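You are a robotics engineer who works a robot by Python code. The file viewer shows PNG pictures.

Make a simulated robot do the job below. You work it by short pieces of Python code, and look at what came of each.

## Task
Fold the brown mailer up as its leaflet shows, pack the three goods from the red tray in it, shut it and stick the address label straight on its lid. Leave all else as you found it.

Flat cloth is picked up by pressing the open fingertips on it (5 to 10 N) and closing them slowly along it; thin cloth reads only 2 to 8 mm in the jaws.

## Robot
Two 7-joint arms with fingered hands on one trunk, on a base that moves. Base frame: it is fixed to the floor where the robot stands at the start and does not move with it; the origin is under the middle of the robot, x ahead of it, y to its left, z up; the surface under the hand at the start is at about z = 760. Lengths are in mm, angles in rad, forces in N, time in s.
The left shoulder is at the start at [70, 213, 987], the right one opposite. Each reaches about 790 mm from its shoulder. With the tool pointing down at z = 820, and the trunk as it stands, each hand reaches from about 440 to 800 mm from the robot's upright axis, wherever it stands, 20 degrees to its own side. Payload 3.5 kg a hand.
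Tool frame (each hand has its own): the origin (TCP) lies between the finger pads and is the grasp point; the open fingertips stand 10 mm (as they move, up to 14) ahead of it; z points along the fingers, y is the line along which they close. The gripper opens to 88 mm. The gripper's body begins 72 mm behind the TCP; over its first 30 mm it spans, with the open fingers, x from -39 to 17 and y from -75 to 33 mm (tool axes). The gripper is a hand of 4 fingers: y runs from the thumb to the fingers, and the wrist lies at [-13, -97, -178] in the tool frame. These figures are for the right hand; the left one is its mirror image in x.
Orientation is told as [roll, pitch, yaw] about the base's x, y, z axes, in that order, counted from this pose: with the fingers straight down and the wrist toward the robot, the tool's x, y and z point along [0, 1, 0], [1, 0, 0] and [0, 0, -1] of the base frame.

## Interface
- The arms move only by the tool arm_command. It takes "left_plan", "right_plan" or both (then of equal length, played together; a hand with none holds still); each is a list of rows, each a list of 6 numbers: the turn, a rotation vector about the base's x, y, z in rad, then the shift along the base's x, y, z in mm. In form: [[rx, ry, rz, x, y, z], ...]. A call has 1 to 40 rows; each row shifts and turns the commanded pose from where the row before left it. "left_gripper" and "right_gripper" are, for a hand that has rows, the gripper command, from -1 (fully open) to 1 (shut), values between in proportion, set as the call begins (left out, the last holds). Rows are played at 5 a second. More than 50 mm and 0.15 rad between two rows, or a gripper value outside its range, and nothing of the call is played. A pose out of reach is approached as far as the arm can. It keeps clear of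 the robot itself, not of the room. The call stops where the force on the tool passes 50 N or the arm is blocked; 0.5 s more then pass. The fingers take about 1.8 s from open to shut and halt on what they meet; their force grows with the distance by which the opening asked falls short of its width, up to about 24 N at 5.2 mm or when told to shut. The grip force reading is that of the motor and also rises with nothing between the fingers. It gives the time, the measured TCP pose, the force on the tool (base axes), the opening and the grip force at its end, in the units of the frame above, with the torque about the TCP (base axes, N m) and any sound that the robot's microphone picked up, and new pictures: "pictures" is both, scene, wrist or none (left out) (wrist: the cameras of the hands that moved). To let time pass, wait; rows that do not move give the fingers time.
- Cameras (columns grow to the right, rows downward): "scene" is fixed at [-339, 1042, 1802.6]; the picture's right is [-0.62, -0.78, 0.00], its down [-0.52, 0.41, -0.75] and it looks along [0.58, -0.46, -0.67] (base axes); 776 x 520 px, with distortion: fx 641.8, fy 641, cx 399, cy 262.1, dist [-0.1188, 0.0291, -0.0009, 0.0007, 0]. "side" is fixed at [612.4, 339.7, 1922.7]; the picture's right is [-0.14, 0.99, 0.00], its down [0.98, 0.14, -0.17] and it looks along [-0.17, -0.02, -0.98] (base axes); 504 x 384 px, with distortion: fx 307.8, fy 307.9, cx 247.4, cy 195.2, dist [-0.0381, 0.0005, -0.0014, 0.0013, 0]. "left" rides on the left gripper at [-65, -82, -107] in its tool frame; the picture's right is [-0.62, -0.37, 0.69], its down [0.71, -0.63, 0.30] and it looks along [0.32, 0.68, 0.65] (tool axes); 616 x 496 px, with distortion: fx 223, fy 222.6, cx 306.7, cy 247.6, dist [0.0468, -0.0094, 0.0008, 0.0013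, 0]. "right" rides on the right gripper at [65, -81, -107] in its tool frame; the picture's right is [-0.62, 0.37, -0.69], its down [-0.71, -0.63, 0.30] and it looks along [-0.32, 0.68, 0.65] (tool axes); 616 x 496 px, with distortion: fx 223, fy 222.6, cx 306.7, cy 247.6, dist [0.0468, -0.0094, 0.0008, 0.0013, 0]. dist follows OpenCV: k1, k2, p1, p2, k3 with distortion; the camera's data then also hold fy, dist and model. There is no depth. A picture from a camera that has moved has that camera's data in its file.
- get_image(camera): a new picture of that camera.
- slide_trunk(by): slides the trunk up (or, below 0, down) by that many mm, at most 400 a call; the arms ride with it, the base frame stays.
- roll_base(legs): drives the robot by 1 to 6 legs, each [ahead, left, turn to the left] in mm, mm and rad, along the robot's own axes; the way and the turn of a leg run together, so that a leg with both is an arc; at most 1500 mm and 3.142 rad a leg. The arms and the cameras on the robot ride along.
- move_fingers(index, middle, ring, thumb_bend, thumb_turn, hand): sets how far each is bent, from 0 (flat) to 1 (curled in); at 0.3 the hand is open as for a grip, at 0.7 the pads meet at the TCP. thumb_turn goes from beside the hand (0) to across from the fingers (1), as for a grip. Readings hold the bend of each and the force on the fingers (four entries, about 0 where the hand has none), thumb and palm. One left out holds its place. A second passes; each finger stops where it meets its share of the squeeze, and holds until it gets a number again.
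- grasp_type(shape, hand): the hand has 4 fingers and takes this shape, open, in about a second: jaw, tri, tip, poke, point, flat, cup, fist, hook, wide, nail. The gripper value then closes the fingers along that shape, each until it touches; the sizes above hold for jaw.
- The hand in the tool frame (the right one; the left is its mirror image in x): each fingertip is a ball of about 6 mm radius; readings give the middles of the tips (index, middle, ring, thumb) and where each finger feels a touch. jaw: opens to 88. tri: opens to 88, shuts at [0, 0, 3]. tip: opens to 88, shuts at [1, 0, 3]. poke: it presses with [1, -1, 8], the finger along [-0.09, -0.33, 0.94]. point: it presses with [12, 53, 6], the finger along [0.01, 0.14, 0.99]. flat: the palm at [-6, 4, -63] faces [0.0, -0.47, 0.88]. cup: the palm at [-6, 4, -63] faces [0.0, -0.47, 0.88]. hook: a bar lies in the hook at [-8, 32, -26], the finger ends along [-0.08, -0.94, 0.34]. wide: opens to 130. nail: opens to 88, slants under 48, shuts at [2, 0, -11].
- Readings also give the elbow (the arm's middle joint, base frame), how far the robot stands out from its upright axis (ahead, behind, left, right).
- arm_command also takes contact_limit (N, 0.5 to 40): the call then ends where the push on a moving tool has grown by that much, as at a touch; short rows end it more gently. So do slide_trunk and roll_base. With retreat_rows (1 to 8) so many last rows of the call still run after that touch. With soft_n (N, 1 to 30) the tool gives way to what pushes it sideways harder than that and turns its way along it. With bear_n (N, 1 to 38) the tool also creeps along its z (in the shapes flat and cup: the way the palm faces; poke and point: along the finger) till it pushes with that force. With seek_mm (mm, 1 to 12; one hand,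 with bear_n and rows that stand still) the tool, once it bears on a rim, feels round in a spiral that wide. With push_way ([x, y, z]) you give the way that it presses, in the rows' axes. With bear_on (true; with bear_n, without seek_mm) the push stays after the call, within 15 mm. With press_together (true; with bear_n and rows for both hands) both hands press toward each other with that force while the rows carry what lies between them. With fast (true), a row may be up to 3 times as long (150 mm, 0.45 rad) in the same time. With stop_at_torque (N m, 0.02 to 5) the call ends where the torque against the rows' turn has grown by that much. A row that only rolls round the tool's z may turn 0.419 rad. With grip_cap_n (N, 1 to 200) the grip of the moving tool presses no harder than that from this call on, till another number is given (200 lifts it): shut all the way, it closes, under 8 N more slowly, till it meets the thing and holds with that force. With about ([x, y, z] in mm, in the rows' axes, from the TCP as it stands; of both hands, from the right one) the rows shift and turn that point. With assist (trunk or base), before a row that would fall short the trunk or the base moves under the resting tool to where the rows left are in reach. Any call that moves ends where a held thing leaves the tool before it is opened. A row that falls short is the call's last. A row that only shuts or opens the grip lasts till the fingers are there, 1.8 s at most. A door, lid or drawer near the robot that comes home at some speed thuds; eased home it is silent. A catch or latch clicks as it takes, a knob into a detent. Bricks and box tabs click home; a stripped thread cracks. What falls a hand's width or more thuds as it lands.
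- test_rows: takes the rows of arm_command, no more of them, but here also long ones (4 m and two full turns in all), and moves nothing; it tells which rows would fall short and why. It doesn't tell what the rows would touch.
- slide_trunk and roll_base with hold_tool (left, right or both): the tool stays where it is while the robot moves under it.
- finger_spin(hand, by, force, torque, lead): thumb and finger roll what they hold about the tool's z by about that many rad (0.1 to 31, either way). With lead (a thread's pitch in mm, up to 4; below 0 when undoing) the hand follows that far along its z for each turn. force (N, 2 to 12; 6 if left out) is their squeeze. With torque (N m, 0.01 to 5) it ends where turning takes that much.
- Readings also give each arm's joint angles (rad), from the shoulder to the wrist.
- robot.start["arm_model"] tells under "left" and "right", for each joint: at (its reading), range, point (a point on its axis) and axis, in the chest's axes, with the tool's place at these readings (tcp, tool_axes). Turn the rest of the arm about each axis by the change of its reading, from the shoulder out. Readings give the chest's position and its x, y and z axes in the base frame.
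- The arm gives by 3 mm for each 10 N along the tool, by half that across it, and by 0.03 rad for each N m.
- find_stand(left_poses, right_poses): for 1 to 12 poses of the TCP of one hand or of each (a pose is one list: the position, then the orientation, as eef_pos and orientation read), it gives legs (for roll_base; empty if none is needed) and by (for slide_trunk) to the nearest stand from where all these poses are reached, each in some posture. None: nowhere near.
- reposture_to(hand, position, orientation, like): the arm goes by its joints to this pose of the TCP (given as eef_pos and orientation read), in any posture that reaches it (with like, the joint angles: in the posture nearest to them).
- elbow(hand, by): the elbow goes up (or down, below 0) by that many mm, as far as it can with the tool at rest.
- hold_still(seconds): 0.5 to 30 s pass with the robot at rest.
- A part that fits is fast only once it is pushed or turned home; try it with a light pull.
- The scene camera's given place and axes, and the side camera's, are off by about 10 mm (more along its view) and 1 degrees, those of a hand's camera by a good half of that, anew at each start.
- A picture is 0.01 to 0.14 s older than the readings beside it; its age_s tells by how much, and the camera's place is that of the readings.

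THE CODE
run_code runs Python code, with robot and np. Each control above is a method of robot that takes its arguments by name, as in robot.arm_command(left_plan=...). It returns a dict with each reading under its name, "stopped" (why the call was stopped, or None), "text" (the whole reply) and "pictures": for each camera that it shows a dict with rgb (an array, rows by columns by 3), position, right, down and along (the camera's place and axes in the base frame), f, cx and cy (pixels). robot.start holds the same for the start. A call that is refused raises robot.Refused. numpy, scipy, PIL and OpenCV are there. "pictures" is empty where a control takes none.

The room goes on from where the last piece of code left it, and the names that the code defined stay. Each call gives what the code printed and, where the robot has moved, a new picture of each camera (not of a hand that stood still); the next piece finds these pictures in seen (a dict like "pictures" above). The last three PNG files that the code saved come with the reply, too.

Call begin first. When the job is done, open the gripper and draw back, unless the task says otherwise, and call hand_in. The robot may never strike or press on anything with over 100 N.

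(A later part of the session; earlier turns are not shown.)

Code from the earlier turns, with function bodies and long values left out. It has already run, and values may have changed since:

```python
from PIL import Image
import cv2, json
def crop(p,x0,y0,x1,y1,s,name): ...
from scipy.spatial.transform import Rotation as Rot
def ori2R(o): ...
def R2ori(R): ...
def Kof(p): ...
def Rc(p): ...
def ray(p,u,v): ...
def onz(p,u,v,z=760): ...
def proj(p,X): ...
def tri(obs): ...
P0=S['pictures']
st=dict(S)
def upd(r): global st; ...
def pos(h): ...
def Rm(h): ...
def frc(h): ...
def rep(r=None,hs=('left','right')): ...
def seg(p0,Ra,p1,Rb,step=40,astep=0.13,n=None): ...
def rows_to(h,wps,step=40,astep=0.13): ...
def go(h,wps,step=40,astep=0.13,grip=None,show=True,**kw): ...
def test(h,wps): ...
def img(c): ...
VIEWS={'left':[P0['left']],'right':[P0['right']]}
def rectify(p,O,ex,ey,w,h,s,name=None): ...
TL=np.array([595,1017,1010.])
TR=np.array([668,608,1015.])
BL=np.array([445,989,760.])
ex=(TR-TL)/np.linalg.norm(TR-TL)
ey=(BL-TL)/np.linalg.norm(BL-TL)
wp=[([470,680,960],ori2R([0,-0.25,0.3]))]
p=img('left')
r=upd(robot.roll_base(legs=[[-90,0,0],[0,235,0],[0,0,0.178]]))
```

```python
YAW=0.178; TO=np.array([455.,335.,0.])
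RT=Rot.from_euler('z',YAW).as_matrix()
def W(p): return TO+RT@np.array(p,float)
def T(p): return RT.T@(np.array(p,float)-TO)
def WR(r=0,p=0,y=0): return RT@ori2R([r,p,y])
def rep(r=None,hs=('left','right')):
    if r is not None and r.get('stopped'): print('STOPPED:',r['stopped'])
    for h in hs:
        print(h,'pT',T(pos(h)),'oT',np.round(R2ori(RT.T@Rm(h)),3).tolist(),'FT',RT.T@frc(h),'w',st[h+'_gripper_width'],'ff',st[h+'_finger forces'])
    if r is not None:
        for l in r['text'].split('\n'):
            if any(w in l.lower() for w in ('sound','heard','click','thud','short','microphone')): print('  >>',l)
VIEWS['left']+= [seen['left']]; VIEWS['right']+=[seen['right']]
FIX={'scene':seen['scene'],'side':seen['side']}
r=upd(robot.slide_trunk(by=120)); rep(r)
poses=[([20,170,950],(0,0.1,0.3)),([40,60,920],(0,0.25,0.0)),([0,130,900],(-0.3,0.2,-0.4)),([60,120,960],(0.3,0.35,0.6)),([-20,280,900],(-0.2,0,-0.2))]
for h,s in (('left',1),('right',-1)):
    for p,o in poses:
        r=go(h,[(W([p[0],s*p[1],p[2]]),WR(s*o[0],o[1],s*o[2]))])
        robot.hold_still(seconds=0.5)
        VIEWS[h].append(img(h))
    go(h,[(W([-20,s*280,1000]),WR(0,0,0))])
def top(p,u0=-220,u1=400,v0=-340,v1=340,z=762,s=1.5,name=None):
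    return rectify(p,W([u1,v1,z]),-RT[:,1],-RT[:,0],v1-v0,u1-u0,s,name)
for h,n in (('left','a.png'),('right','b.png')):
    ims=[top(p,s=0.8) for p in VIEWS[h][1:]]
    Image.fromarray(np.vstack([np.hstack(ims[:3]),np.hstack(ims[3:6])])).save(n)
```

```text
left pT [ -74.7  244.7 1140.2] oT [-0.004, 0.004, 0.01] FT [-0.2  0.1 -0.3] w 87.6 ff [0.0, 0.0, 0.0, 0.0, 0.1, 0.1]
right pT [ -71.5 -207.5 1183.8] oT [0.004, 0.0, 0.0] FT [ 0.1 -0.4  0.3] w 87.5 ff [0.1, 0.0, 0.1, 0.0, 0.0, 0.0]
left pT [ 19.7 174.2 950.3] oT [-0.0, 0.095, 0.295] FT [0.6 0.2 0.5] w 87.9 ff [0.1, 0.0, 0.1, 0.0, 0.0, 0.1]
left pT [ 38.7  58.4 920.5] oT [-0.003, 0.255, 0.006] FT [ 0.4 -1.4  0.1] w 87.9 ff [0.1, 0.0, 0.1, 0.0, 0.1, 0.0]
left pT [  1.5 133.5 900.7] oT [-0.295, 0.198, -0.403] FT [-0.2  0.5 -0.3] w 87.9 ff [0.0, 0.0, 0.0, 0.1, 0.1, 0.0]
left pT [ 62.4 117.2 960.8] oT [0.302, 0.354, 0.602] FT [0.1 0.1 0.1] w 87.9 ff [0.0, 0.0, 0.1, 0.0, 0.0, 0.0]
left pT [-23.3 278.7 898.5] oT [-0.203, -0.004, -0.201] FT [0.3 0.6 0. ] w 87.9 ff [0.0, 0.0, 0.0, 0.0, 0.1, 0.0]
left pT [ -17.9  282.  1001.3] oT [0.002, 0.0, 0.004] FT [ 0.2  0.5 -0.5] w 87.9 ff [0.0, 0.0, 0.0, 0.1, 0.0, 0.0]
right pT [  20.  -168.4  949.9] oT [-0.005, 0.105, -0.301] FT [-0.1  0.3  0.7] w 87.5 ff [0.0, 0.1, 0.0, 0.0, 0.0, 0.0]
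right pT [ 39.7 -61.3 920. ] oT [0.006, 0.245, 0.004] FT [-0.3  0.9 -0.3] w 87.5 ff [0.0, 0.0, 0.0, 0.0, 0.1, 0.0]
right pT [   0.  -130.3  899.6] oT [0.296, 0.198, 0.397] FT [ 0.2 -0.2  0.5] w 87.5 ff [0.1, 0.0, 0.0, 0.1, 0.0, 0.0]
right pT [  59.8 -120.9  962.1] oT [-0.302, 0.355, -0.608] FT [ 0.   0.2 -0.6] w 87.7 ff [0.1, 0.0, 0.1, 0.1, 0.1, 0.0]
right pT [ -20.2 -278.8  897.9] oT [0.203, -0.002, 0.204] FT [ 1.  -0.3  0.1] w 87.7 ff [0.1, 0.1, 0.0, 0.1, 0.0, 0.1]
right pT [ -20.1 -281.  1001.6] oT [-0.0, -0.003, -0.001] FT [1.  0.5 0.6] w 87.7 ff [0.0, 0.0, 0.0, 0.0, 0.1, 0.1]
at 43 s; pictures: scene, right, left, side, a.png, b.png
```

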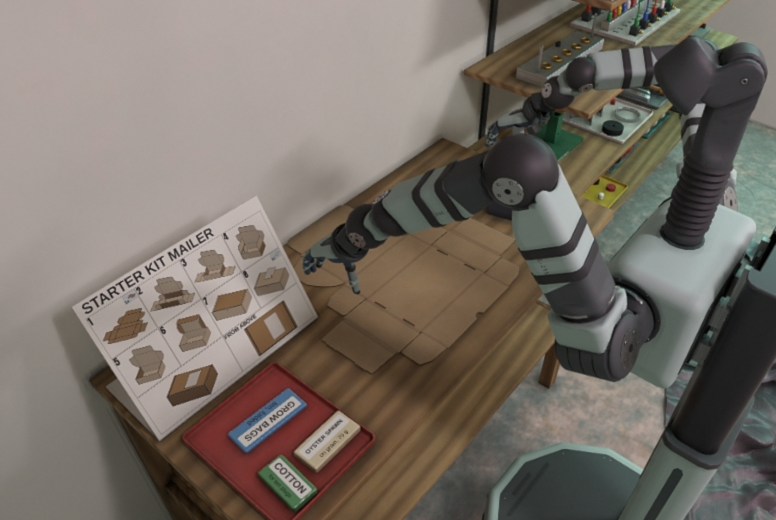

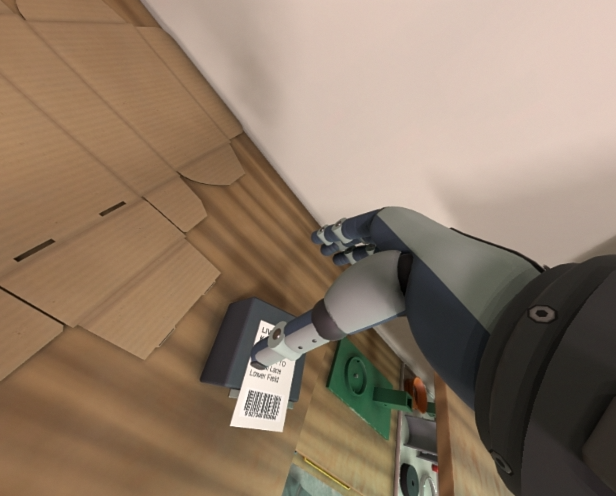

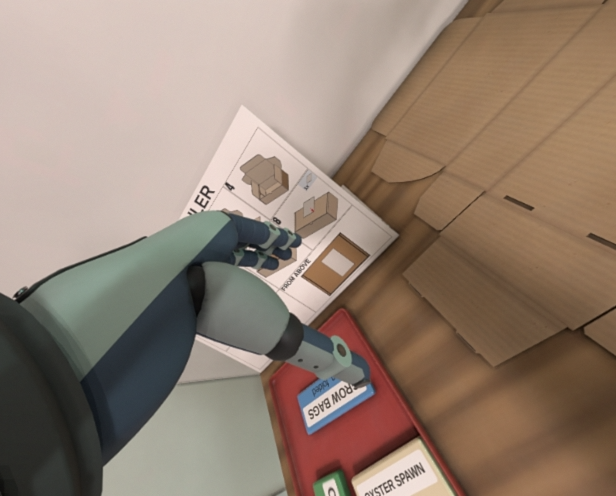

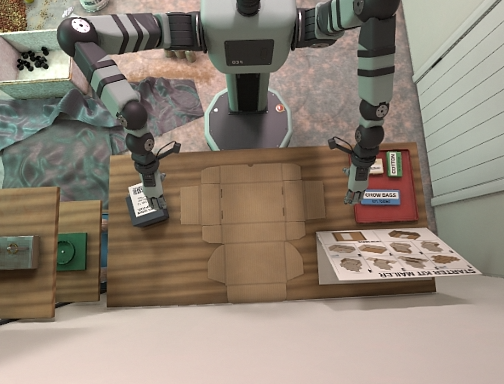

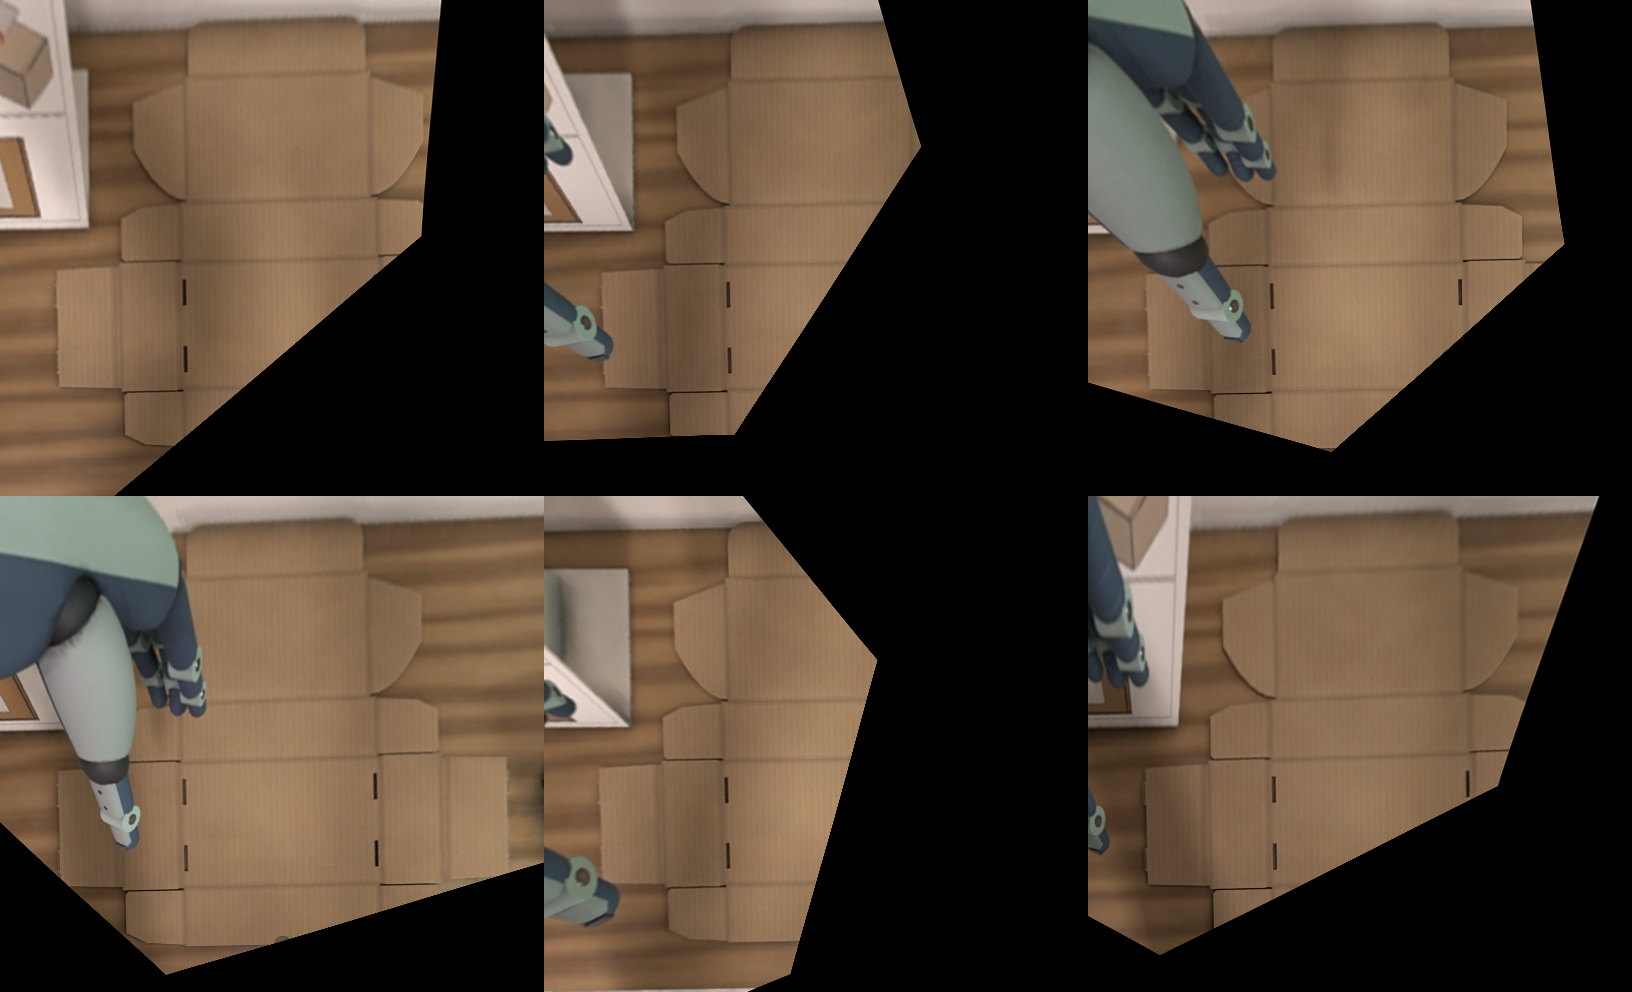

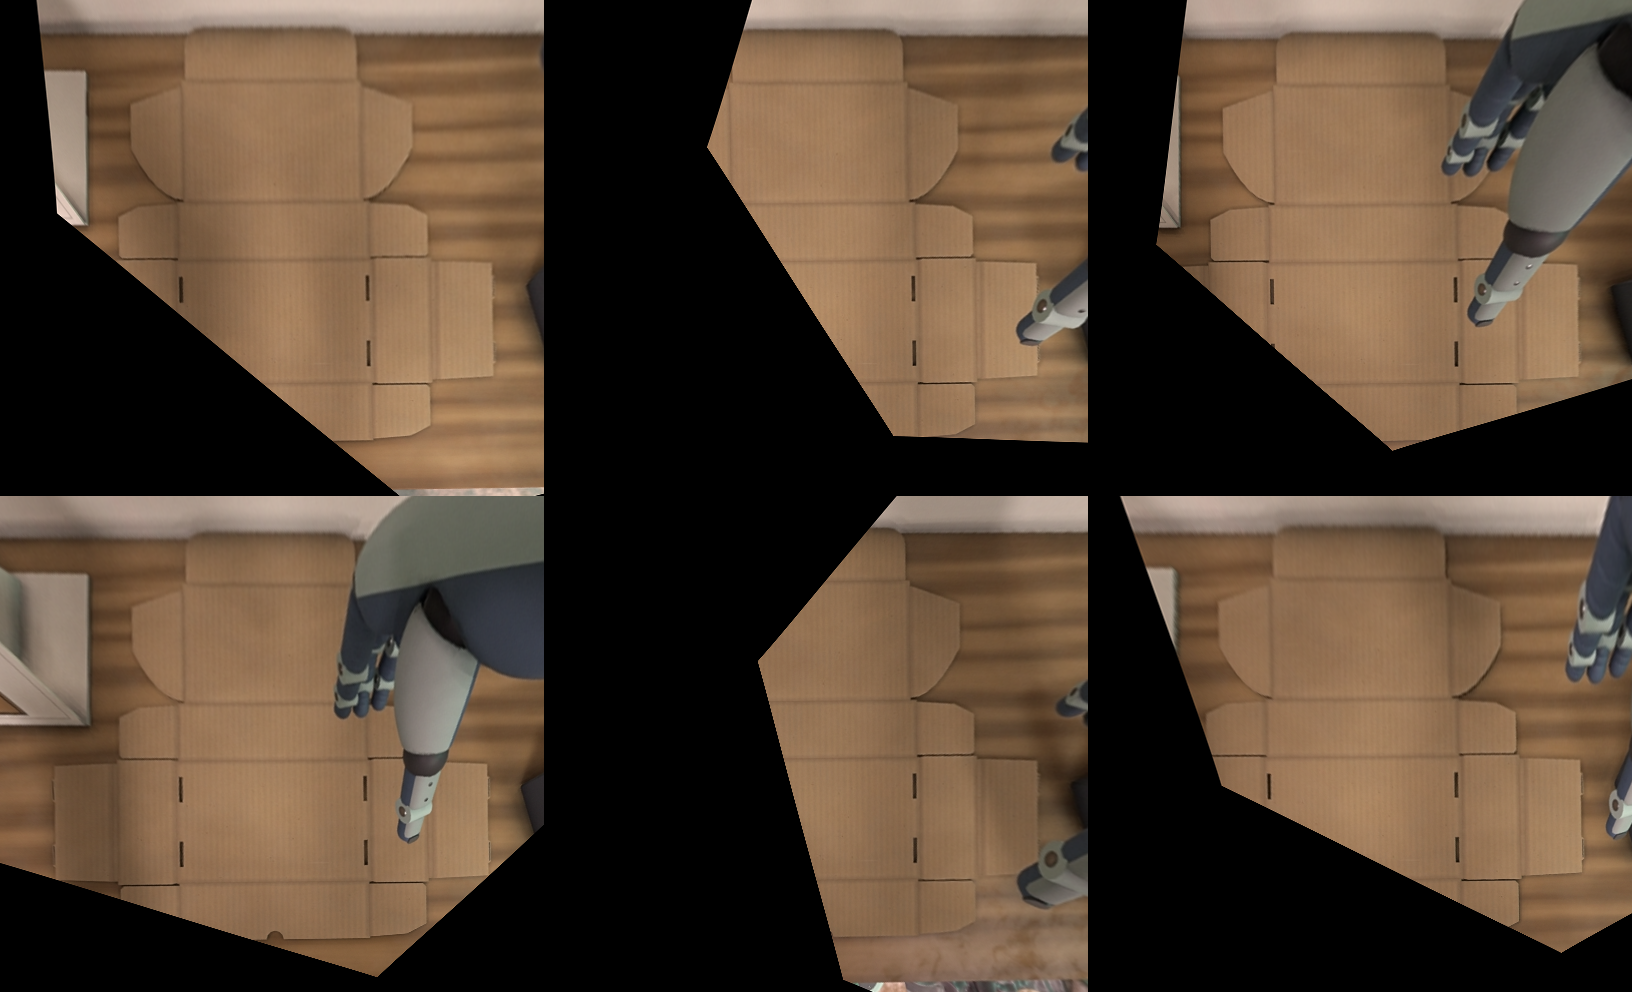

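```python
from scipy.optimize import least_squares
mL=np.zeros((496,616),np.uint8)
cv2.fillPoly(mL,[np.array([(0,280),(140,228),(215,203),(290,222),(310,245),(285,275),(300,315),(350,335),(378,375),(365,395),(315,385),(270,365),(200,345),(170,400),(110,470),(105,496),(0,496)])],255)
MASK={'left':mL,'right':mL[:,::-1].copy()}
def vis(h,p,X):
    c=(X-p['position'])@Rc(p).T
    if c[2]<20 or (c[0]**2+c[1]**2)/c[2]**2>3.5: return False
    for du,dv in ((0,0),(16,16),(-16,16),(16,-16),(-16,-16)):
        u,v=proj(p,X+RT@[du,dv,0])[0]
        H,Wd=p['rgb'].shape[:2]
        if not(2<u<Wd-3 and 2<v<H-3): return False
        if h in MASK and MASK[h][int(v),int(u)]: return False
    return True
F=[(181,789),(181,853),(365,787),(366,852),(132,609),(186,703),(120,718),(120,763),(181,761),(56,768),(56,880),(121,885),(181,884),(370,880),(428,880),(488,764),(489,875),(275,936),(368,701),(428,712),(429,757),(370,757),(412,604),(186,588),(360,586),(122,925),(426,920),(89,724),(88,575)]
F=[W([400-(y-496)/.8,340-x/.8,762]) for x,y in F]
allv=[('left',p) for p in VIEWS['left'][1:]]+[('right',p) for p in VIEWS['right'][1:]]+[('scene',FIX['scene']),('side',FIX['side'])]
def patch(p,X,r,s=2):
    im=rectify(p,X+RT@[r,r,0],-RT[:,1],-RT[:,0],2*r+1/s,2*r+1/s,s); g=cv2.cvtColor(im,cv2.COLOR_RGB2GRAY).astype('f4')
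    g=np.log(g+5); return cv2.GaussianBlur(g,(0,0),1.5)-cv2.GaussianBlur(g,(0,0),10)
OFF={'scene':np.array([-18,4,0]),'side':np.array([22,-10,0])}
obs=[]
for j,X in enumerate(F):
    cand=[i for i in (9,6,8,7,11,3) if vis(*allv[i],X)]
    if not cand: continue
    ref=cand[0]; t=patch(allv[ref][1],X,16)
    for i,(h,p) in enumerate(allv):
        X0=X-(OFF[h] if h in OFF else 0)
        if not vis(h,p,X0): continue
        big=patch(p,X0,32); m=cv2.matchTemplate(big,t,cv2.TM_CCOEFF_NORMED); _,mx,_,loc=cv2.minMaxLoc(m)
        if mx<0.7 or min(loc)==0 or max(loc)>=m.shape[0]-1: continue
        x,y=loc; dx=0.5*(m[y,x-1]-m[y,x+1])/(m[y,x-1]-2*m[y,x]+m[y,x+1]); dy=0.5*(m[y-1,x]-m[y+1,x])/(m[y-1,x]-2*m[y,x]+m[y+1,x])
        Xm=X0+RT@[-((y+dy)/2-16),-((x+dx)/2-16),0]
        obs.append((i,j,*proj(p,Xm)[0]))
print(len(obs),[sum(o[0]==i for o in obs) for i in range(len(allv))])
names=['left','right','scene','side']
def corr(p,c):
    q=dict(p); R=Rc(p); q['position']=np.array(p['position'],float)+R.T@c[3:]; Rn=Rot.from_rotvec(c[:3]).as_matrix()@R
    q['right'],q['down'],q['along']=Rn; return q
def res(x):
    C=x[:24].reshape(4,6); X=x[24:].reshape(-1,3); ps=[corr(p,C[names.index(h)]) for h,p in allv]; out=[]
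    for i,p in enumerate(ps):
        o=np.array([o for o in obs if o[0]==i])
        if len(o): out.append(((proj(p,X[o[:,1].astype(int)])-o[:,2:])/0.4).ravel())
    out.append((C/np.array([[.01]*3+[6]*3]*2+[[.02]*3+[15]*3]*2)).ravel()); out.append(((X-np.array(F))/[30,30,5]).ravel())
    return np.concatenate(out)
s=least_squares(res,np.r_[np.zeros(24),np.array(F).ravel()],loss='soft_l1',x_scale=np.r_[([.01]*3+[5]*3)*4,np.ones(3*len(F))])
CAL=dict(zip(names,s.x[:24].reshape(4,6))); XF=s.x[24:].reshape(-1,3)
for k in names: print(k,np.degrees(CAL[k][:3]),CAL[k][3:])
print('rms px',0.4*np.median(np.abs(s.fun[:2*len(obs)]))*1.48)
for j,X in enumerate(XF): print(j,T(X),sum(o[1]==j for o in obs))
```

```text
204 [15, 13, 13, 14, 12, 12, 19, 12, 14, 17, 12, 17, 12, 22]
left [ 0.4 -0.6 -0.7] [-3.8 -1.3  0.7]
right [ 0.3 -0.4  0.6] [  1.4   0.5 -11.8]
scene [ 0.4 -0.9 -0.5] [-15.2   5.8  -7.8]
side [0.3 0.3 0.4] [ 0.2  6.  -6.8]
rms px 0.25842668667618457
0 [ 30.6 111.3 764.9] 10
1 [-50.5 111.1 765.2] 9
2 [  35.3 -122.1  765.5] 10
3 [ -48.6 -123.9  765.7] 8
4 [258.6 174.  764.9] 9
5 [140.3 106.8 763.9] 11
6 [119.9 188.5 764.5] 9
7 [ 62.5 188.7 765. ] 7
8 [ 66.  111.9 764.1] 12
9 [ 55.3 267.9 765.2] 7
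10 [-80. 270. 762.] 0
11 [-85.5 192.3 763.6] 8
12 [-90.7 111.3 764.5] 7
13 [ -84.6 -129.4  765.4] 8
14 [ -84.3 -203.7  765.9] 6
15 [  59.8 -274.9  765.7] 5
16 [ -81.  -276.5  765.5] 3
17 [-150.    -3.7  762. ] 0
18 [ 138.1 -122.4  765.1] 10
19 [ 124.4 -198.5  766. ] 7
20 [  67.9 -199.8  765.9] 6
21 [  73.5 -128.3  765.3] 9
22 [ 260.8 -177.6  766.5] 6
23 [286.4 106.6 764.9] 11
24 [ 282.8 -112.6  765.3] 10
25 [-136.2  187.5  762. ] 0
26 [-138.4 -196.2  766.2] 3
27 [112.4 230.1 762.7] 6
28 [301.2 230.1 763.9] 7
at 43 s; pictures: none, as the robot has not moved
```

```python
def cam(c,p=None):
    if p is None: p=img(c)
    return corr(p,CAL[c])
FT={}
for b in (0,0.15,0.3,0.45,0.6,0.7,0.85,1.0):
    r=upd(robot.move_fingers(hand='right',index=b,middle=b,ring=b,thumb_bend=0.0,thumb_turn=0.0)); FT[('f',b)]=r['right_fingertips']; print('f',b,r['right_fingertips'],r['right_bend'])
upd(robot.move_fingers(hand='right',index=0,middle=0,ring=0))
for tt in (0,0.5,1.0):
    for b in (0,0.3,0.5,0.7,1.0):
        r=upd(robot.move_fingers(hand='right',thumb_bend=b,thumb_turn=tt)); FT[('t',tt,b)]=r['right_fingertips'][3]; print('t',tt,b,r['right_fingertips'][3],r['right_bend'])
for sh in ('poke','point','flat','hook','tip','nail','jaw'):
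    r=upd(robot.grasp_type(shape=sh,hand='right')); print(sh,r['right_fingertips'],r['right_bend'])
print(r['text'])
```

```text
f 0 [[7.9, 63.8, -5.5], [-8.8, 83.4, -12.6], [-27.2, 82.1, -20.2], [42.4, -65.4, -15.8]] [0.16, 0.06, 0.0, 0.04, 0.67]
f 0.15 [[7.1, 67.3, -7.5], [-9.5, 71.7, -2.4], [-25.7, 68.3, -8.4], [77.8, -53.0, -46.1]] [0.14, 0.15, 0.15, 0.04, 0.29]
f 0.3 [[5.7, 47.4, 3.5], [-9.1, 50.4, 3.3], [-23.6, 50.2, 0.0], [89.6, -39.2, -74.9]] [0.32, 0.3, 0.3, 0.0, 0.02]
f 0.45 [[5.8, 47.3, 2.9], [-8.8, 33.9, 3.6], [-23.1, 33.9, 0.2], [89.6, -39.2, -74.9]] [0.32, 0.45, 0.45, 0.0, 0.02]
f 0.6 [[7.1, 22.4, 5.4], [-8.9, 17.0, 3.7], [-22.7, 18.0, -0.4], [89.6, -39.2, -74.9]] [0.53, 0.6, 0.6, 0.0, 0.02]
f 0.7 [[4.3, 6.0, 3.1], [-8.5, 6.4, 3.0], [-23.2, 6.1, 0.0], [89.6, -39.2, -74.9]] [0.69, 0.7, 0.7, 0.0, 0.02]
f 0.85 [[4.5, -6.4, -5.3], [-8.7, -10.0, -13.0], [-21.6, -11.5, -16.1], [89.6, -39.2, -74.9]] [0.77, 0.8, 0.8, 0.0, 0.02]
f 1.0 [[3.1, -15.0, -20.4], [-7.9, -14.6, -36.2], [-19.7, -19.0, -39.7], [89.6, -39.2, -74.9]] [0.85, 0.93, 0.92, 0.0, 0.02]
t 0 0 [89.6, -39.2, -74.9] [0.07, 0.22, 0.27, 0.0, 0.02]
t 0 0.3 [90.7, -23.8, -67.0] [0.0, 0.04, 0.02, 0.35, 0.03]
t 0 0.5 [84.0, -5.6, -60.1] [0.0, 0.0, 0.0, 0.41, 0.11]
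t 0 0.7 [77.8, 15.0, -54.7] [0.0, 0.0, 0.0, 0.34, 0.11]
t 0 1.0 [45.4, 34.4, -43.9] [0.0, 0.0, 0.0, 0.97, 0.24]
t 0.5 0 [62.7, -54.0, -24.7] [0.0, 0.0, 0.0, 0.12, 0.4]
t 0.5 0.3 [59.0, -46.5, -17.9] [0.0, 0.0, 0.0, 0.31, 0.51]
t 0.5 0.5 [58.2, -39.0, -13.6] [0.0, 0.0, 0.0, 0.2, 0.54]
t 0.5 0.7 [52.3, -12.9, -9.6] [0.0, 0.0, 0.0, 0.14, 0.46]
t 0.5 1.0 [31.2, 26.2, -27.4] [0.0, 0.0, 0.0, 0.95, 0.26]
t 1.0 0 [56.6, -60.5, -22.7] [0.0, 0.0, 0.0, 0.06, 0.52]
t 1.0 0.3 [4.4, -50.7, 1.4] [0.0, 0.0, 0.0, 0.32, 0.97]
t 1.0 0.5 [-1.4, -39.9, 3.0] [0.0, 0.0, 0.0, 0.32, 1.0]
t 1.0 0.7 [-1.3, -13.7, 4.9] [0.0, 0.0, 0.0, 0.22, 1.0]
t 1.0 1.0 [4.2, 13.2, -1.4] [0.0, 0.0, 0.0, 0.75, 0.91]
poke [[0.1, 7.2, 4.0], [-8.0, -3.5, -36.5], [-21.3, -6.3, -42.7], [9.6, 1.4, -32.3]] [0.65, 0.9, 0.93, 1.0, 0.93]
point [[10.7, 52.5, 1.0], [-7.9, -7.0, -44.4], [-21.3, -8.2, -48.9], [16.4, 27.8, -23.4]] [0.26, 0.97, 0.97, 0.99, 0.56]
flat [[9.8, 78.5, -16.7], [-7.5, 83.9, -11.1], [-27.4, 73.0, -10.7], [35.0, 47.5, -39.2]] [0.03, 0.05, 0.1, 0.34, 0.18]
hook [[6.0, 28.9, -14.3], [-9.4, 33.1, -7.2], [-23.7, 28.7, -10.6], [38.8, 43.1, -35.5]] [0.58, 0.5, 0.54, 0.73, 0.11]
tip [[1.9, 48.5, 2.2], [-7.9, -1.6, -35.3], [-20.9, -5.1, -42.3], [4.9, -45.6, 2.5]] [0.3, 0.9, 0.92, 0.32, 0.94]
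nail [[-0.5, 49.3, 1.7], [-7.0, -2.8, -39.4], [-21.2, -4.4, -45.8], [0.1, -49.8, -0.1]] [0.3, 0.93, 0.95, 0.3, 0.97]
jaw [[5.0, 50.1, 2.0], [-8.9, 43.7, 3.8], [-23.3, 43.6, 1.2], [0.1, -49.8, -0.1]] [0.3, 0.35, 0.36, 0.3, 0.97]
t: 79.4
left_eef_pos: [388.7, 609.0, 1000.8]
left_orientation: [0.002, 0.0, 0.181]
left_force: [0.3, -0.1, 0.0]
left_ft_torque: [0.03, -0.01, 0.03]
left_gripper_width: 87.9
left_gripper_force: 0.0
left_shape: jaw
left_bend: [0.3, 0.3, 0.3, 0.3, 0.97]
left_finger forces: [0.0, 0.1, 0.1, 0.0, 0.0, 0.0]
left_fingertips: [[-4.5, 48.3, 1.6], [8.8, 50.0, 3.6], [22.8, 49.7, 0.1], [1.1, -50.0, 0.6]]
left_joint angles: [2.749, 0.162, -0.176, 1.936, -0.07, -0.154, -0.216]
left_elbow: [69.2, 530.8, 1365.2]
right_eef_pos: [484.8, 55.3, 1001.5]
right_orientation: [0.001, -0.002, 0.18]
right_force: [0.0, -0.7, -0.6]
right_ft_torque: [0.01, 0.0, 0.0]
right_gripper_width: 84.0
right_gripper_force: 0.0
right_shape: jaw
right_bend: [0.3, 0.35, 0.36, 0.3, 0.97]
right_finger forces: [0.1, 0.0, 0.0, 0.0, 0.1, 0.0]
right_fingertips: [[5.0, 50.1, 2.0], [-8.9, 43.7, 3.8], [-23.3, 43.6, 1.2], [0.1, -49.8, -0.1]]
right_joint angles: [2.571, 0.792, 0.639, 1.904, 0.855, -0.028, -0.569]
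right_elbow: [189.4, -135.6, 1280.2]
trunk travel left (down, up): [-670.0, 170.0]
robot x, y, heading: [-88.9, 231.6, 0.178]
stands out: [599.0, 265.0, 340.0, 490.0]
chest position: [-85.5, 234.0, 1108.8]
chest axes: [[0.9844, 0.1758, -0.0029], [-0.1758, 0.9844, 0.0004], [0.003, 0.0002, 1.0]]
at 79 s; pictures: scene, right, side
```

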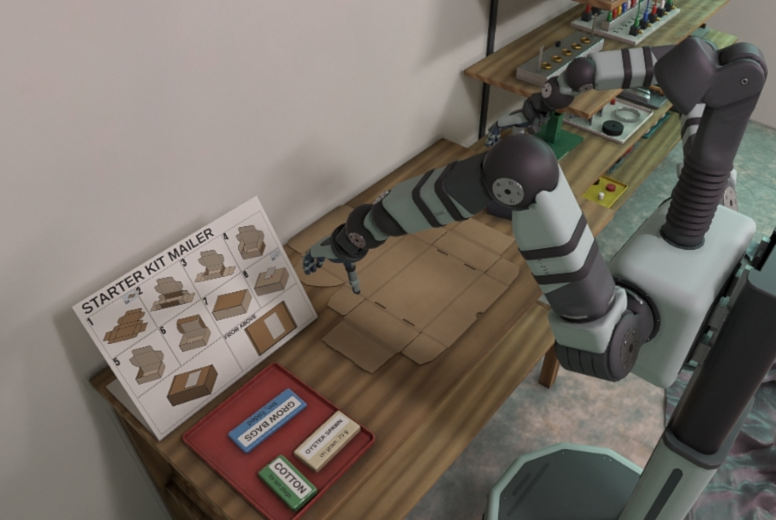

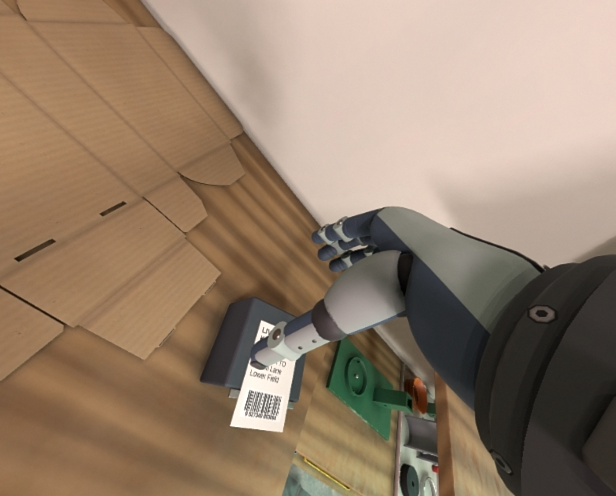

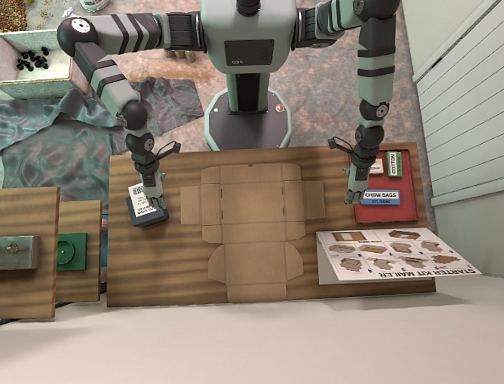

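```python
go('right',[(W([60,-90,900]),WR(0,0,0))],grip=-1)
wp=[(W([60,110,930]),WR(0,-0.55,-1.0))]
test('left',wp); go('left',wp)
def handview(p,h,x=0,s=2.2):
    R=Rm(h); return rectify(p,pos(h)+R@[x,-140,-190],R[:,1],R[:,2],250,220,s)
def grid(im,s,step=20,x0=0,y0=0):
    im=im.copy()
    for a in range(0,int(im.shape[1]/s)+1):
        if (a+x0)%step==0: cv2.line(im,(int(a*s),0),(int(a*s),8),(255,0,0),1); cv2.putText(im,str(a+x0),(int(a*s)-10,20),0,0.35,(255,0,0),1)
    for a in range(0,int(im.shape[0]/s)+1):
        if (a+y0)%step==0: cv2.line(im,(0,int(a*s)),(8,int(a*s)),(255,0,0),1); cv2.putText(im,str(a+y0),(10,int(a*s)+4),0,0.35,(255,0,0),1)
    return im
ims=[]
def snap(n):
    r=upd(robot.hold_still(seconds=1.5)); print(n,r['right_fingertips'],r['right_bend'])
    ims.append(grid(handview(cam('left'),'right'),2.2,20,-140,-190))
snap('jaw')
upd(robot.arm_command(right_plan=[[0]*6],right_gripper=1)); snap('jaw shut')
upd(robot.grasp_type(shape='nail',hand='right')); upd(robot.arm_command(right_plan=[[0]*6],right_gripper=0.5)); snap('nail')
for sh in ('flat','point','poke'):
    upd(robot.grasp_type(shape=sh,hand='right')); snap(sh)
Image.fromarray(np.vstack([np.hstack(ims[:3]),np.hstack(ims[3:6])])).save('a.png')
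```

```text
right pT [ 59.7 -88.7 897.7] oT [-0.006, 0.004, -0.001] FT [ 0.7  0.3 -0.9] w 85.8 ff [0.0, 0.0, 0.0, 0.1, 0.0, 0.0]
every row is in reach
left fingertips at the last pose, as now bent (base frame): [[519.0, 417.0, 954.0], [530.0, 425.0, 954.0], [539.0, 436.0, 956.0], [465.0, 482.0, 903.0]]
left pT [ 59.1 108.8 929.6] oT [0.001, -0.55, -0.998] FT [ 0.5  0.2 -0.4] w 87.9 ff [0.0, 0.1, 0.1, 0.0, 0.1, 0.0]
jaw [[5.0, 50.1, 2.0], [-8.8, 49.7, 3.5], [-23.3, 49.8, 0.2], [0.1, -49.8, -0.1]] [0.3, 0.3, 0.3, 0.33, 0.97]
jaw shut [[5.0, -1.3, 2.1], [-8.3, 3.9, 3.5], [-22.7, 2.2, 0.0], [-1.3, 2.6, -0.1]] [0.72, 0.71, 0.71, 0.73, 1.0]
nail [[1.7, 17.1, -11.3], [-8.0, -2.3, -38.2], [-20.9, -6.3, -47.5], [1.7, -18.3, -12.2]] [0.71, 0.93, 0.95, 0.5, 1.0]
flat [[9.5, 81.3, -20.9], [-8.8, 88.8, -16.7], [-27.0, 82.2, -20.1], [33.9, 47.5, -39.8]] [0.0, 0.0, 0.0, 0.7, 0.0]
point [[12.2, 52.8, 0.2], [-7.7, -5.9, -48.4], [-21.2, -8.1, -53.0], [15.3, 26.0, -23.0]] [0.29, 1.0, 1.0, 0.99, 0.87]
poke [[2.1, -2.1, 2.8], [-7.5, -3.7, -39.1], [-20.9, -6.2, -45.6], [5.1, -3.3, -35.3]] [0.71, 0.93, 0.95, 1.0, 1.0]
at 103 s; pictures: scene, right, left, side, a.png
```

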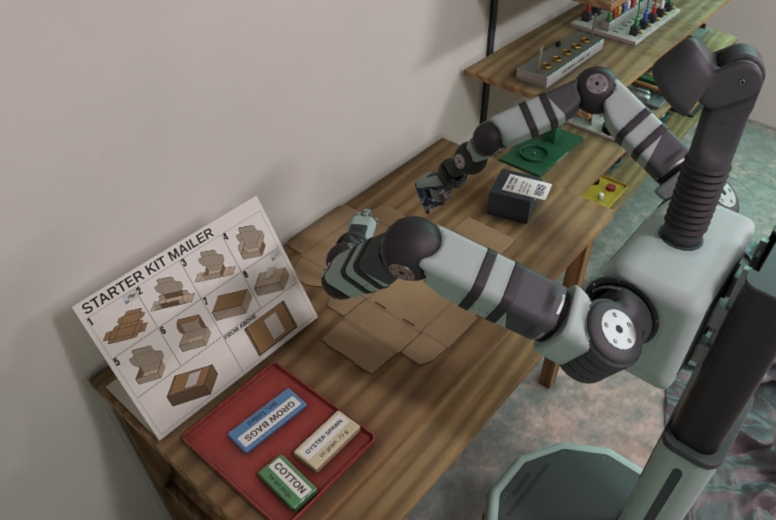

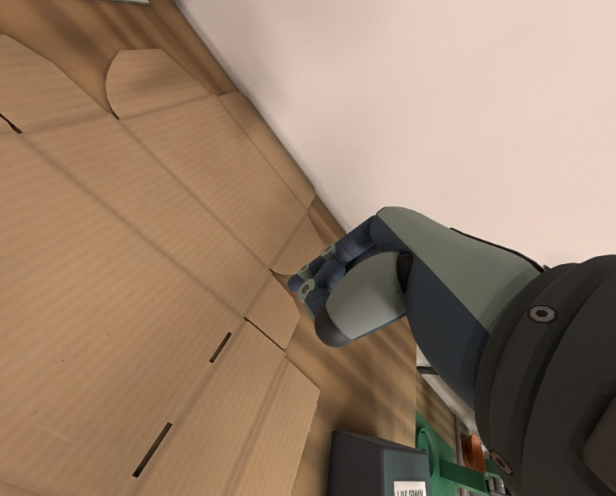

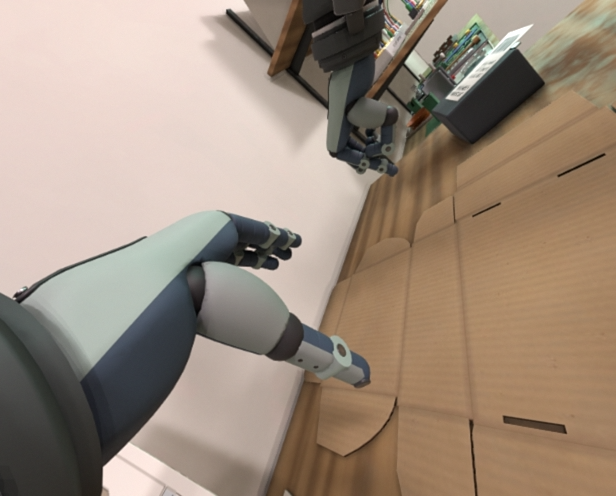

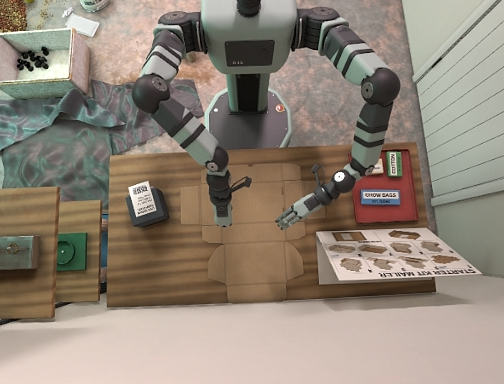

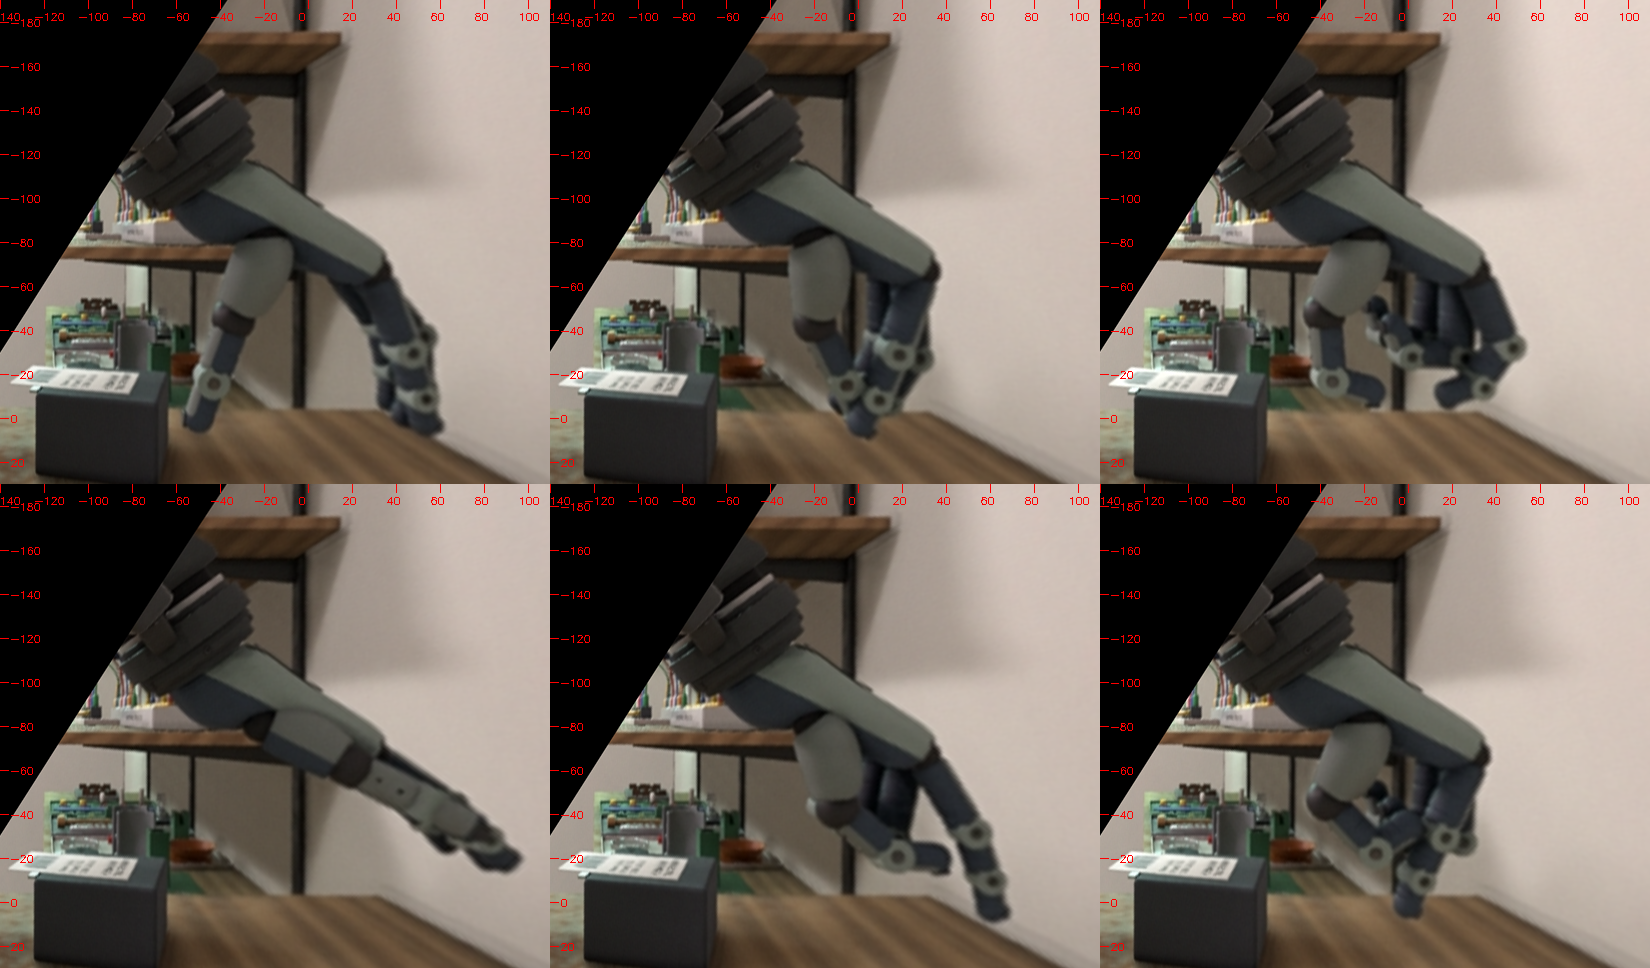

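```python
def tips(h): return np.array([T(pos(h)+Rm(h)@np.array(t)) for t in st[h+'_fingertips']])
def touch(h,d=(0,0,-1),maxd=20,step=1.0,lim=2.0,show=True):
    d=RT@np.array(d,float); d/=np.linalg.norm(d); n=int(np.ceil(maxd/step))
    while n>0:
        r=upd(robot.arm_command(**{h+'_plan':[[0,0,0,*map(float,d*step)]]*min(n,40)},contact_limit=lim)); n-=40
        if r['stopped']: break
    if show: rep(r,(h,))
    return r
go('left',[(W([40,170,930]),None)],show=False)
for u,v in ((0,-80),(200,-240),(0,-240),(-120,-80)):
    go('right',[(W([u,v,800]),WR()),(W([u,v,781]),None)],show=False)
    r=touch('right',maxd=20,step=0.7)
    r=upd(robot.hold_still(seconds=0.6)); print('tip',tips('right')[0],frc('right'),st['right_finger forces'],st['right_fingertips'][0])
    go('right',[(pos('right')+[0,0,30],None)],show=False)
print(r['text'])
```

```text
STOPPED: stopped in row 18 (right hand): the force on the tool changed by as much as was asked; the commanded pose now lies on the row's line, as far along as the tool got
right pT [ -1.1 -78.2 773.5] oT [-0.004, 0.004, 0.003] FT [-0.4 -0.6  0.5] w 0.1 ff [0.8, 0.0, 0.1, 0.1, 0.1, 0.0]
tip [  0.5 -77.1 770.9] [-1.5  0.4  2.4] [2.1, 0.0, 0.0, 0.1, 0.1, 0.1] [1.9, 1.6, 2.5]
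right pT [ 191.  -233.5  781.5] oT [0.0, -0.003, -0.002] FT [ 0.3 -0.1  0.6] w 0.1 ff [0.1, 0.1, 0.0, 0.0, 0.0, 0.0]
tip [ 189.3 -231.7  781.4] [0.  0.1 0. ] [0.1, 0.1, 0.0, 0.0, 0.0, 0.0] [1.7, -1.3, 1.5]
STOPPED: stopped in row 17 (right hand): the force on the tool changed by as much as was asked; the commanded pose now lies on the row's line, as far along as the tool got
right pT [  -1.8 -239.9  771.8] oT [0.001, 0.004, -0.001] FT [0.6 0.4 0.4] w 0.1 ff [1.1, 0.1, 0.1, 0.0, 0.1, 0.0]
tip [  -4.5 -237.9  771.3] [-0.2 -0.1  0.1] [0.0, 0.0, 0.0, 0.0, 0.1, 0.0] [2.6, -2.7, 2.0]
STOPPED: stopped in row 13 (right hand): the force on the tool changed by as much as was asked; the commanded pose now lies on the row's line, as far along as the tool got
right pT [-119.6  -79.   772.6] oT [0.001, 0.004, -0.001] FT [-0.1 -0.1  0.4] w 0.1 ff [0.6, 0.0, 0.0, 0.1, 0.1, 0.1]
tip [-120.9  -78.   769.1] [-0.6 -0.4  0.6] [0.8, 0.0, 0.0, 0.0, 0.0, 0.0] [1.5, 0.0, 2.9]
t: 135.0
left_eef_pos: [464.3, 509.5, 929.7]
left_orientation: [-0.002, -0.549, -0.821]
left_force: [-0.7, 0.6, 0.4]
left_mean force: [-0.29, -0.54, 0.11]
left_ft_torque: [-0.01, 0.01, 0.0]
left_gripper_width: 87.9
left_gripper_force: 0.0
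left_shape: jaw
left_bend: [0.3, 0.3, 0.3, 0.3, 0.97]
left_finger forces: [0.0, 0.0, 0.1, 0.0, 0.1, 0.0]
left_fingertips: [[-4.5, 48.3, 1.6], [8.8, 50.0, 3.6], [22.8, 49.7, 0.1], [1.1, -50.0, 0.6]]
left_joint angles: [2.115, 0.513, 0.021, 1.48, -0.942, -0.227, -1.059]
left_elbow: [146.9, 638.4, 1215.8]
right_eef_pos: [350.1, 235.3, 772.0]
right_orientation: [0.001, 0.004, 0.177]
right_force: [-0.6, -0.4, 0.6]
right_mean force: [-0.01, 0.43, 0.35]
right_ft_torque: [0.02, -0.03, 0.0]
right_gripper_width: 0.1
right_gripper_force: 0.1
right_shape: poke
right_bend: [0.71, 0.93, 0.95, 1.0, 1.0]
right_finger forces: [0.8, 0.0, 0.0, 0.0, 0.0, 0.0]
right_fingertips: [[1.5, 0.0, 2.9], [-7.5, -3.7, -39.1], [-20.9, -6.2, -45.6], [4.8, -3.0, -35.4]]
right_touch: [[3.9, 2.6, 9.3], -, -, -]
right_joint angles: [2.098, -0.173, 0.499, 2.136, 0.639, 0.595, 0.503]
right_elbow: [260.6, 146.2, 1226.6]
trunk travel left (down, up): [-669.0, 171.0]
robot x, y, heading: [-88.9, 231.6, 0.178]
stands out: [645.0, 265.0, 440.0, 273.0]
chest position: [-85.8, 235.1, 1105.9]
chest axes: [[0.9844, 0.1758, -0.0033], [-0.1758, 0.9844, -0.0012], [0.003, 0.0018, 1.0]]
at 136 s; pictures: scene, right, left, side
```

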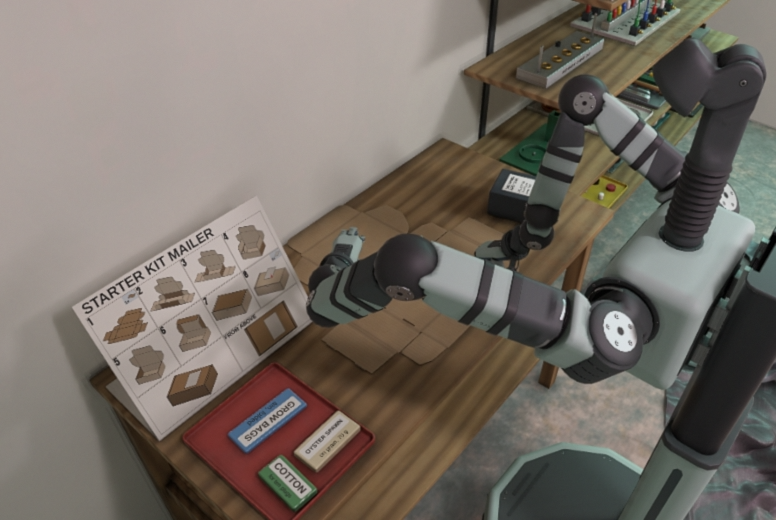

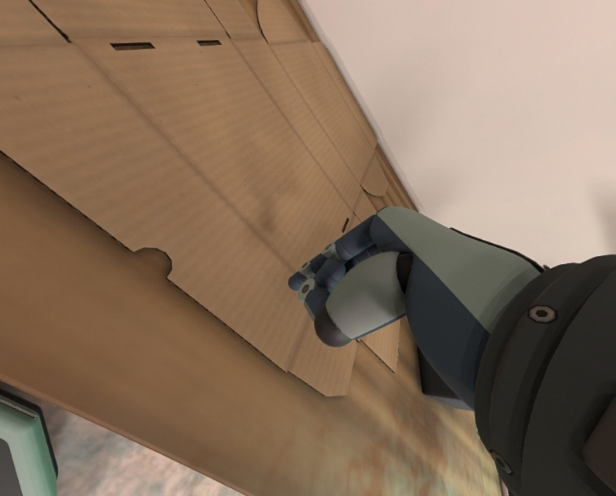

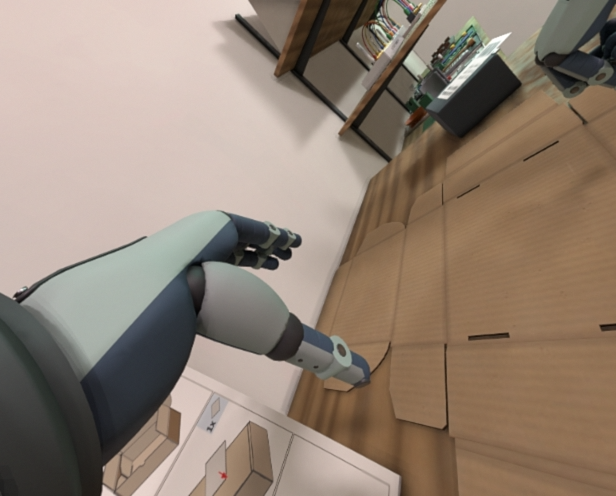

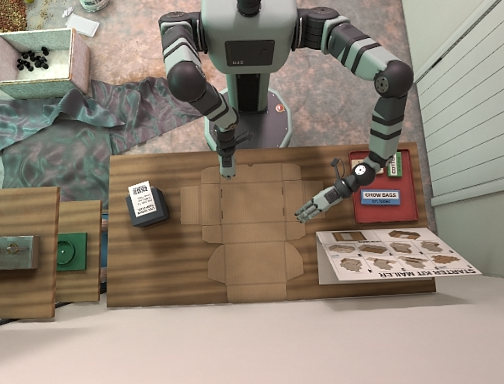

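```python
F2=np.array(F); F2[:,2]=763
def res2(x):
    r=res(x); X=x[24:].reshape(-1,3); return np.r_[r,(X[:27,2]-763)/0.3]
s2=least_squares(res2,s.x,loss='soft_l1',x_scale=np.r_[([.01]*3+[5]*3)*4,np.ones(3*len(F))])
CAL=dict(zip(names,s2.x[:24].reshape(4,6))); XF=s2.x[24:].reshape(-1,3)
for k in names: print(k,np.degrees(CAL[k][:3]),CAL[k][3:])
print('rms px',0.4*np.median(np.abs(s2.fun[:2*len(obs)]))*1.48)
def topg(im,u0,u1,v0,v1,s,step=20):
    im=im.copy()
    for v in range(int(np.ceil(v0/step))*step,int(v1),step):
        x=int((v1-v)*s); cv2.line(im,(x,0),(x,8),(255,255,0),1); cv2.putText(im,str(v),(x-12,20),0,0.35,(255,255,0),1)
        for u in range(int(np.ceil(u0/step))*step,int(u1),step): cv2.circle(im,(x,int((u1-u)*s)),1,(0,255,255),-1)
    for u in range(int(np.ceil(u0/step))*step,int(u1),step):
        y=int((u1-u)*s); cv2.line(im,(0,y),(8,y),(255,255,0),1); cv2.putText(im,str(u),(10,y+4),0,0.35,(255,255,0),1)
    return im
acc=0;ws=0
for h,p in allv[:12]:
    q=cam(h,p); im=top(q,-230,390,-310,310,763,2.4).astype('f4')
    mq=dict(q); mq['rgb']=cv2.erode(255-MASK[h],np.ones((9,9))); mq['rgb'][:3]=0;mq['rgb'][-3:]=0;mq['rgb'][:,:3]=0;mq['rgb'][:,-3:]=0
    w=(top(mq,-230,390,-310,310,763,2.4)>250).astype('f4')
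    gx,gy=np.meshgrid(310-np.arange(im.shape[1])/2.4,390-np.arange(im.shape[0])/2.4); c=T(q['position'])
    w=cv2.GaussianBlur(cv2.erode(w,np.ones((25,25))),(0,0),5)*w*(1e5/((gx-c[1])**2+(gy-c[0])**2+(c[2]-763)**2))**4
    acc=acc+im*w[...,None]; ws=ws+w
mos=(acc/(ws[...,None]+1e-9)).astype('u1')
Image.fromarray(topg(mos,-230,390,-310,310,2.4)).save('a.png')
```

```text
left [ 0.5 -0.7 -0.7] [-2.6 -0.2  2. ]
right [ 0.3 -0.3  0.6] [  0.1   1.8 -10.6]
scene [ 0.5 -0.9 -0.5] [-15.6   5.8  -5.2]
side [0.2 0.3 0.4] [ 0.8  6.3 -3.8]
rms px 0.3032603529282193
at 136 s; pictures: a.png
```

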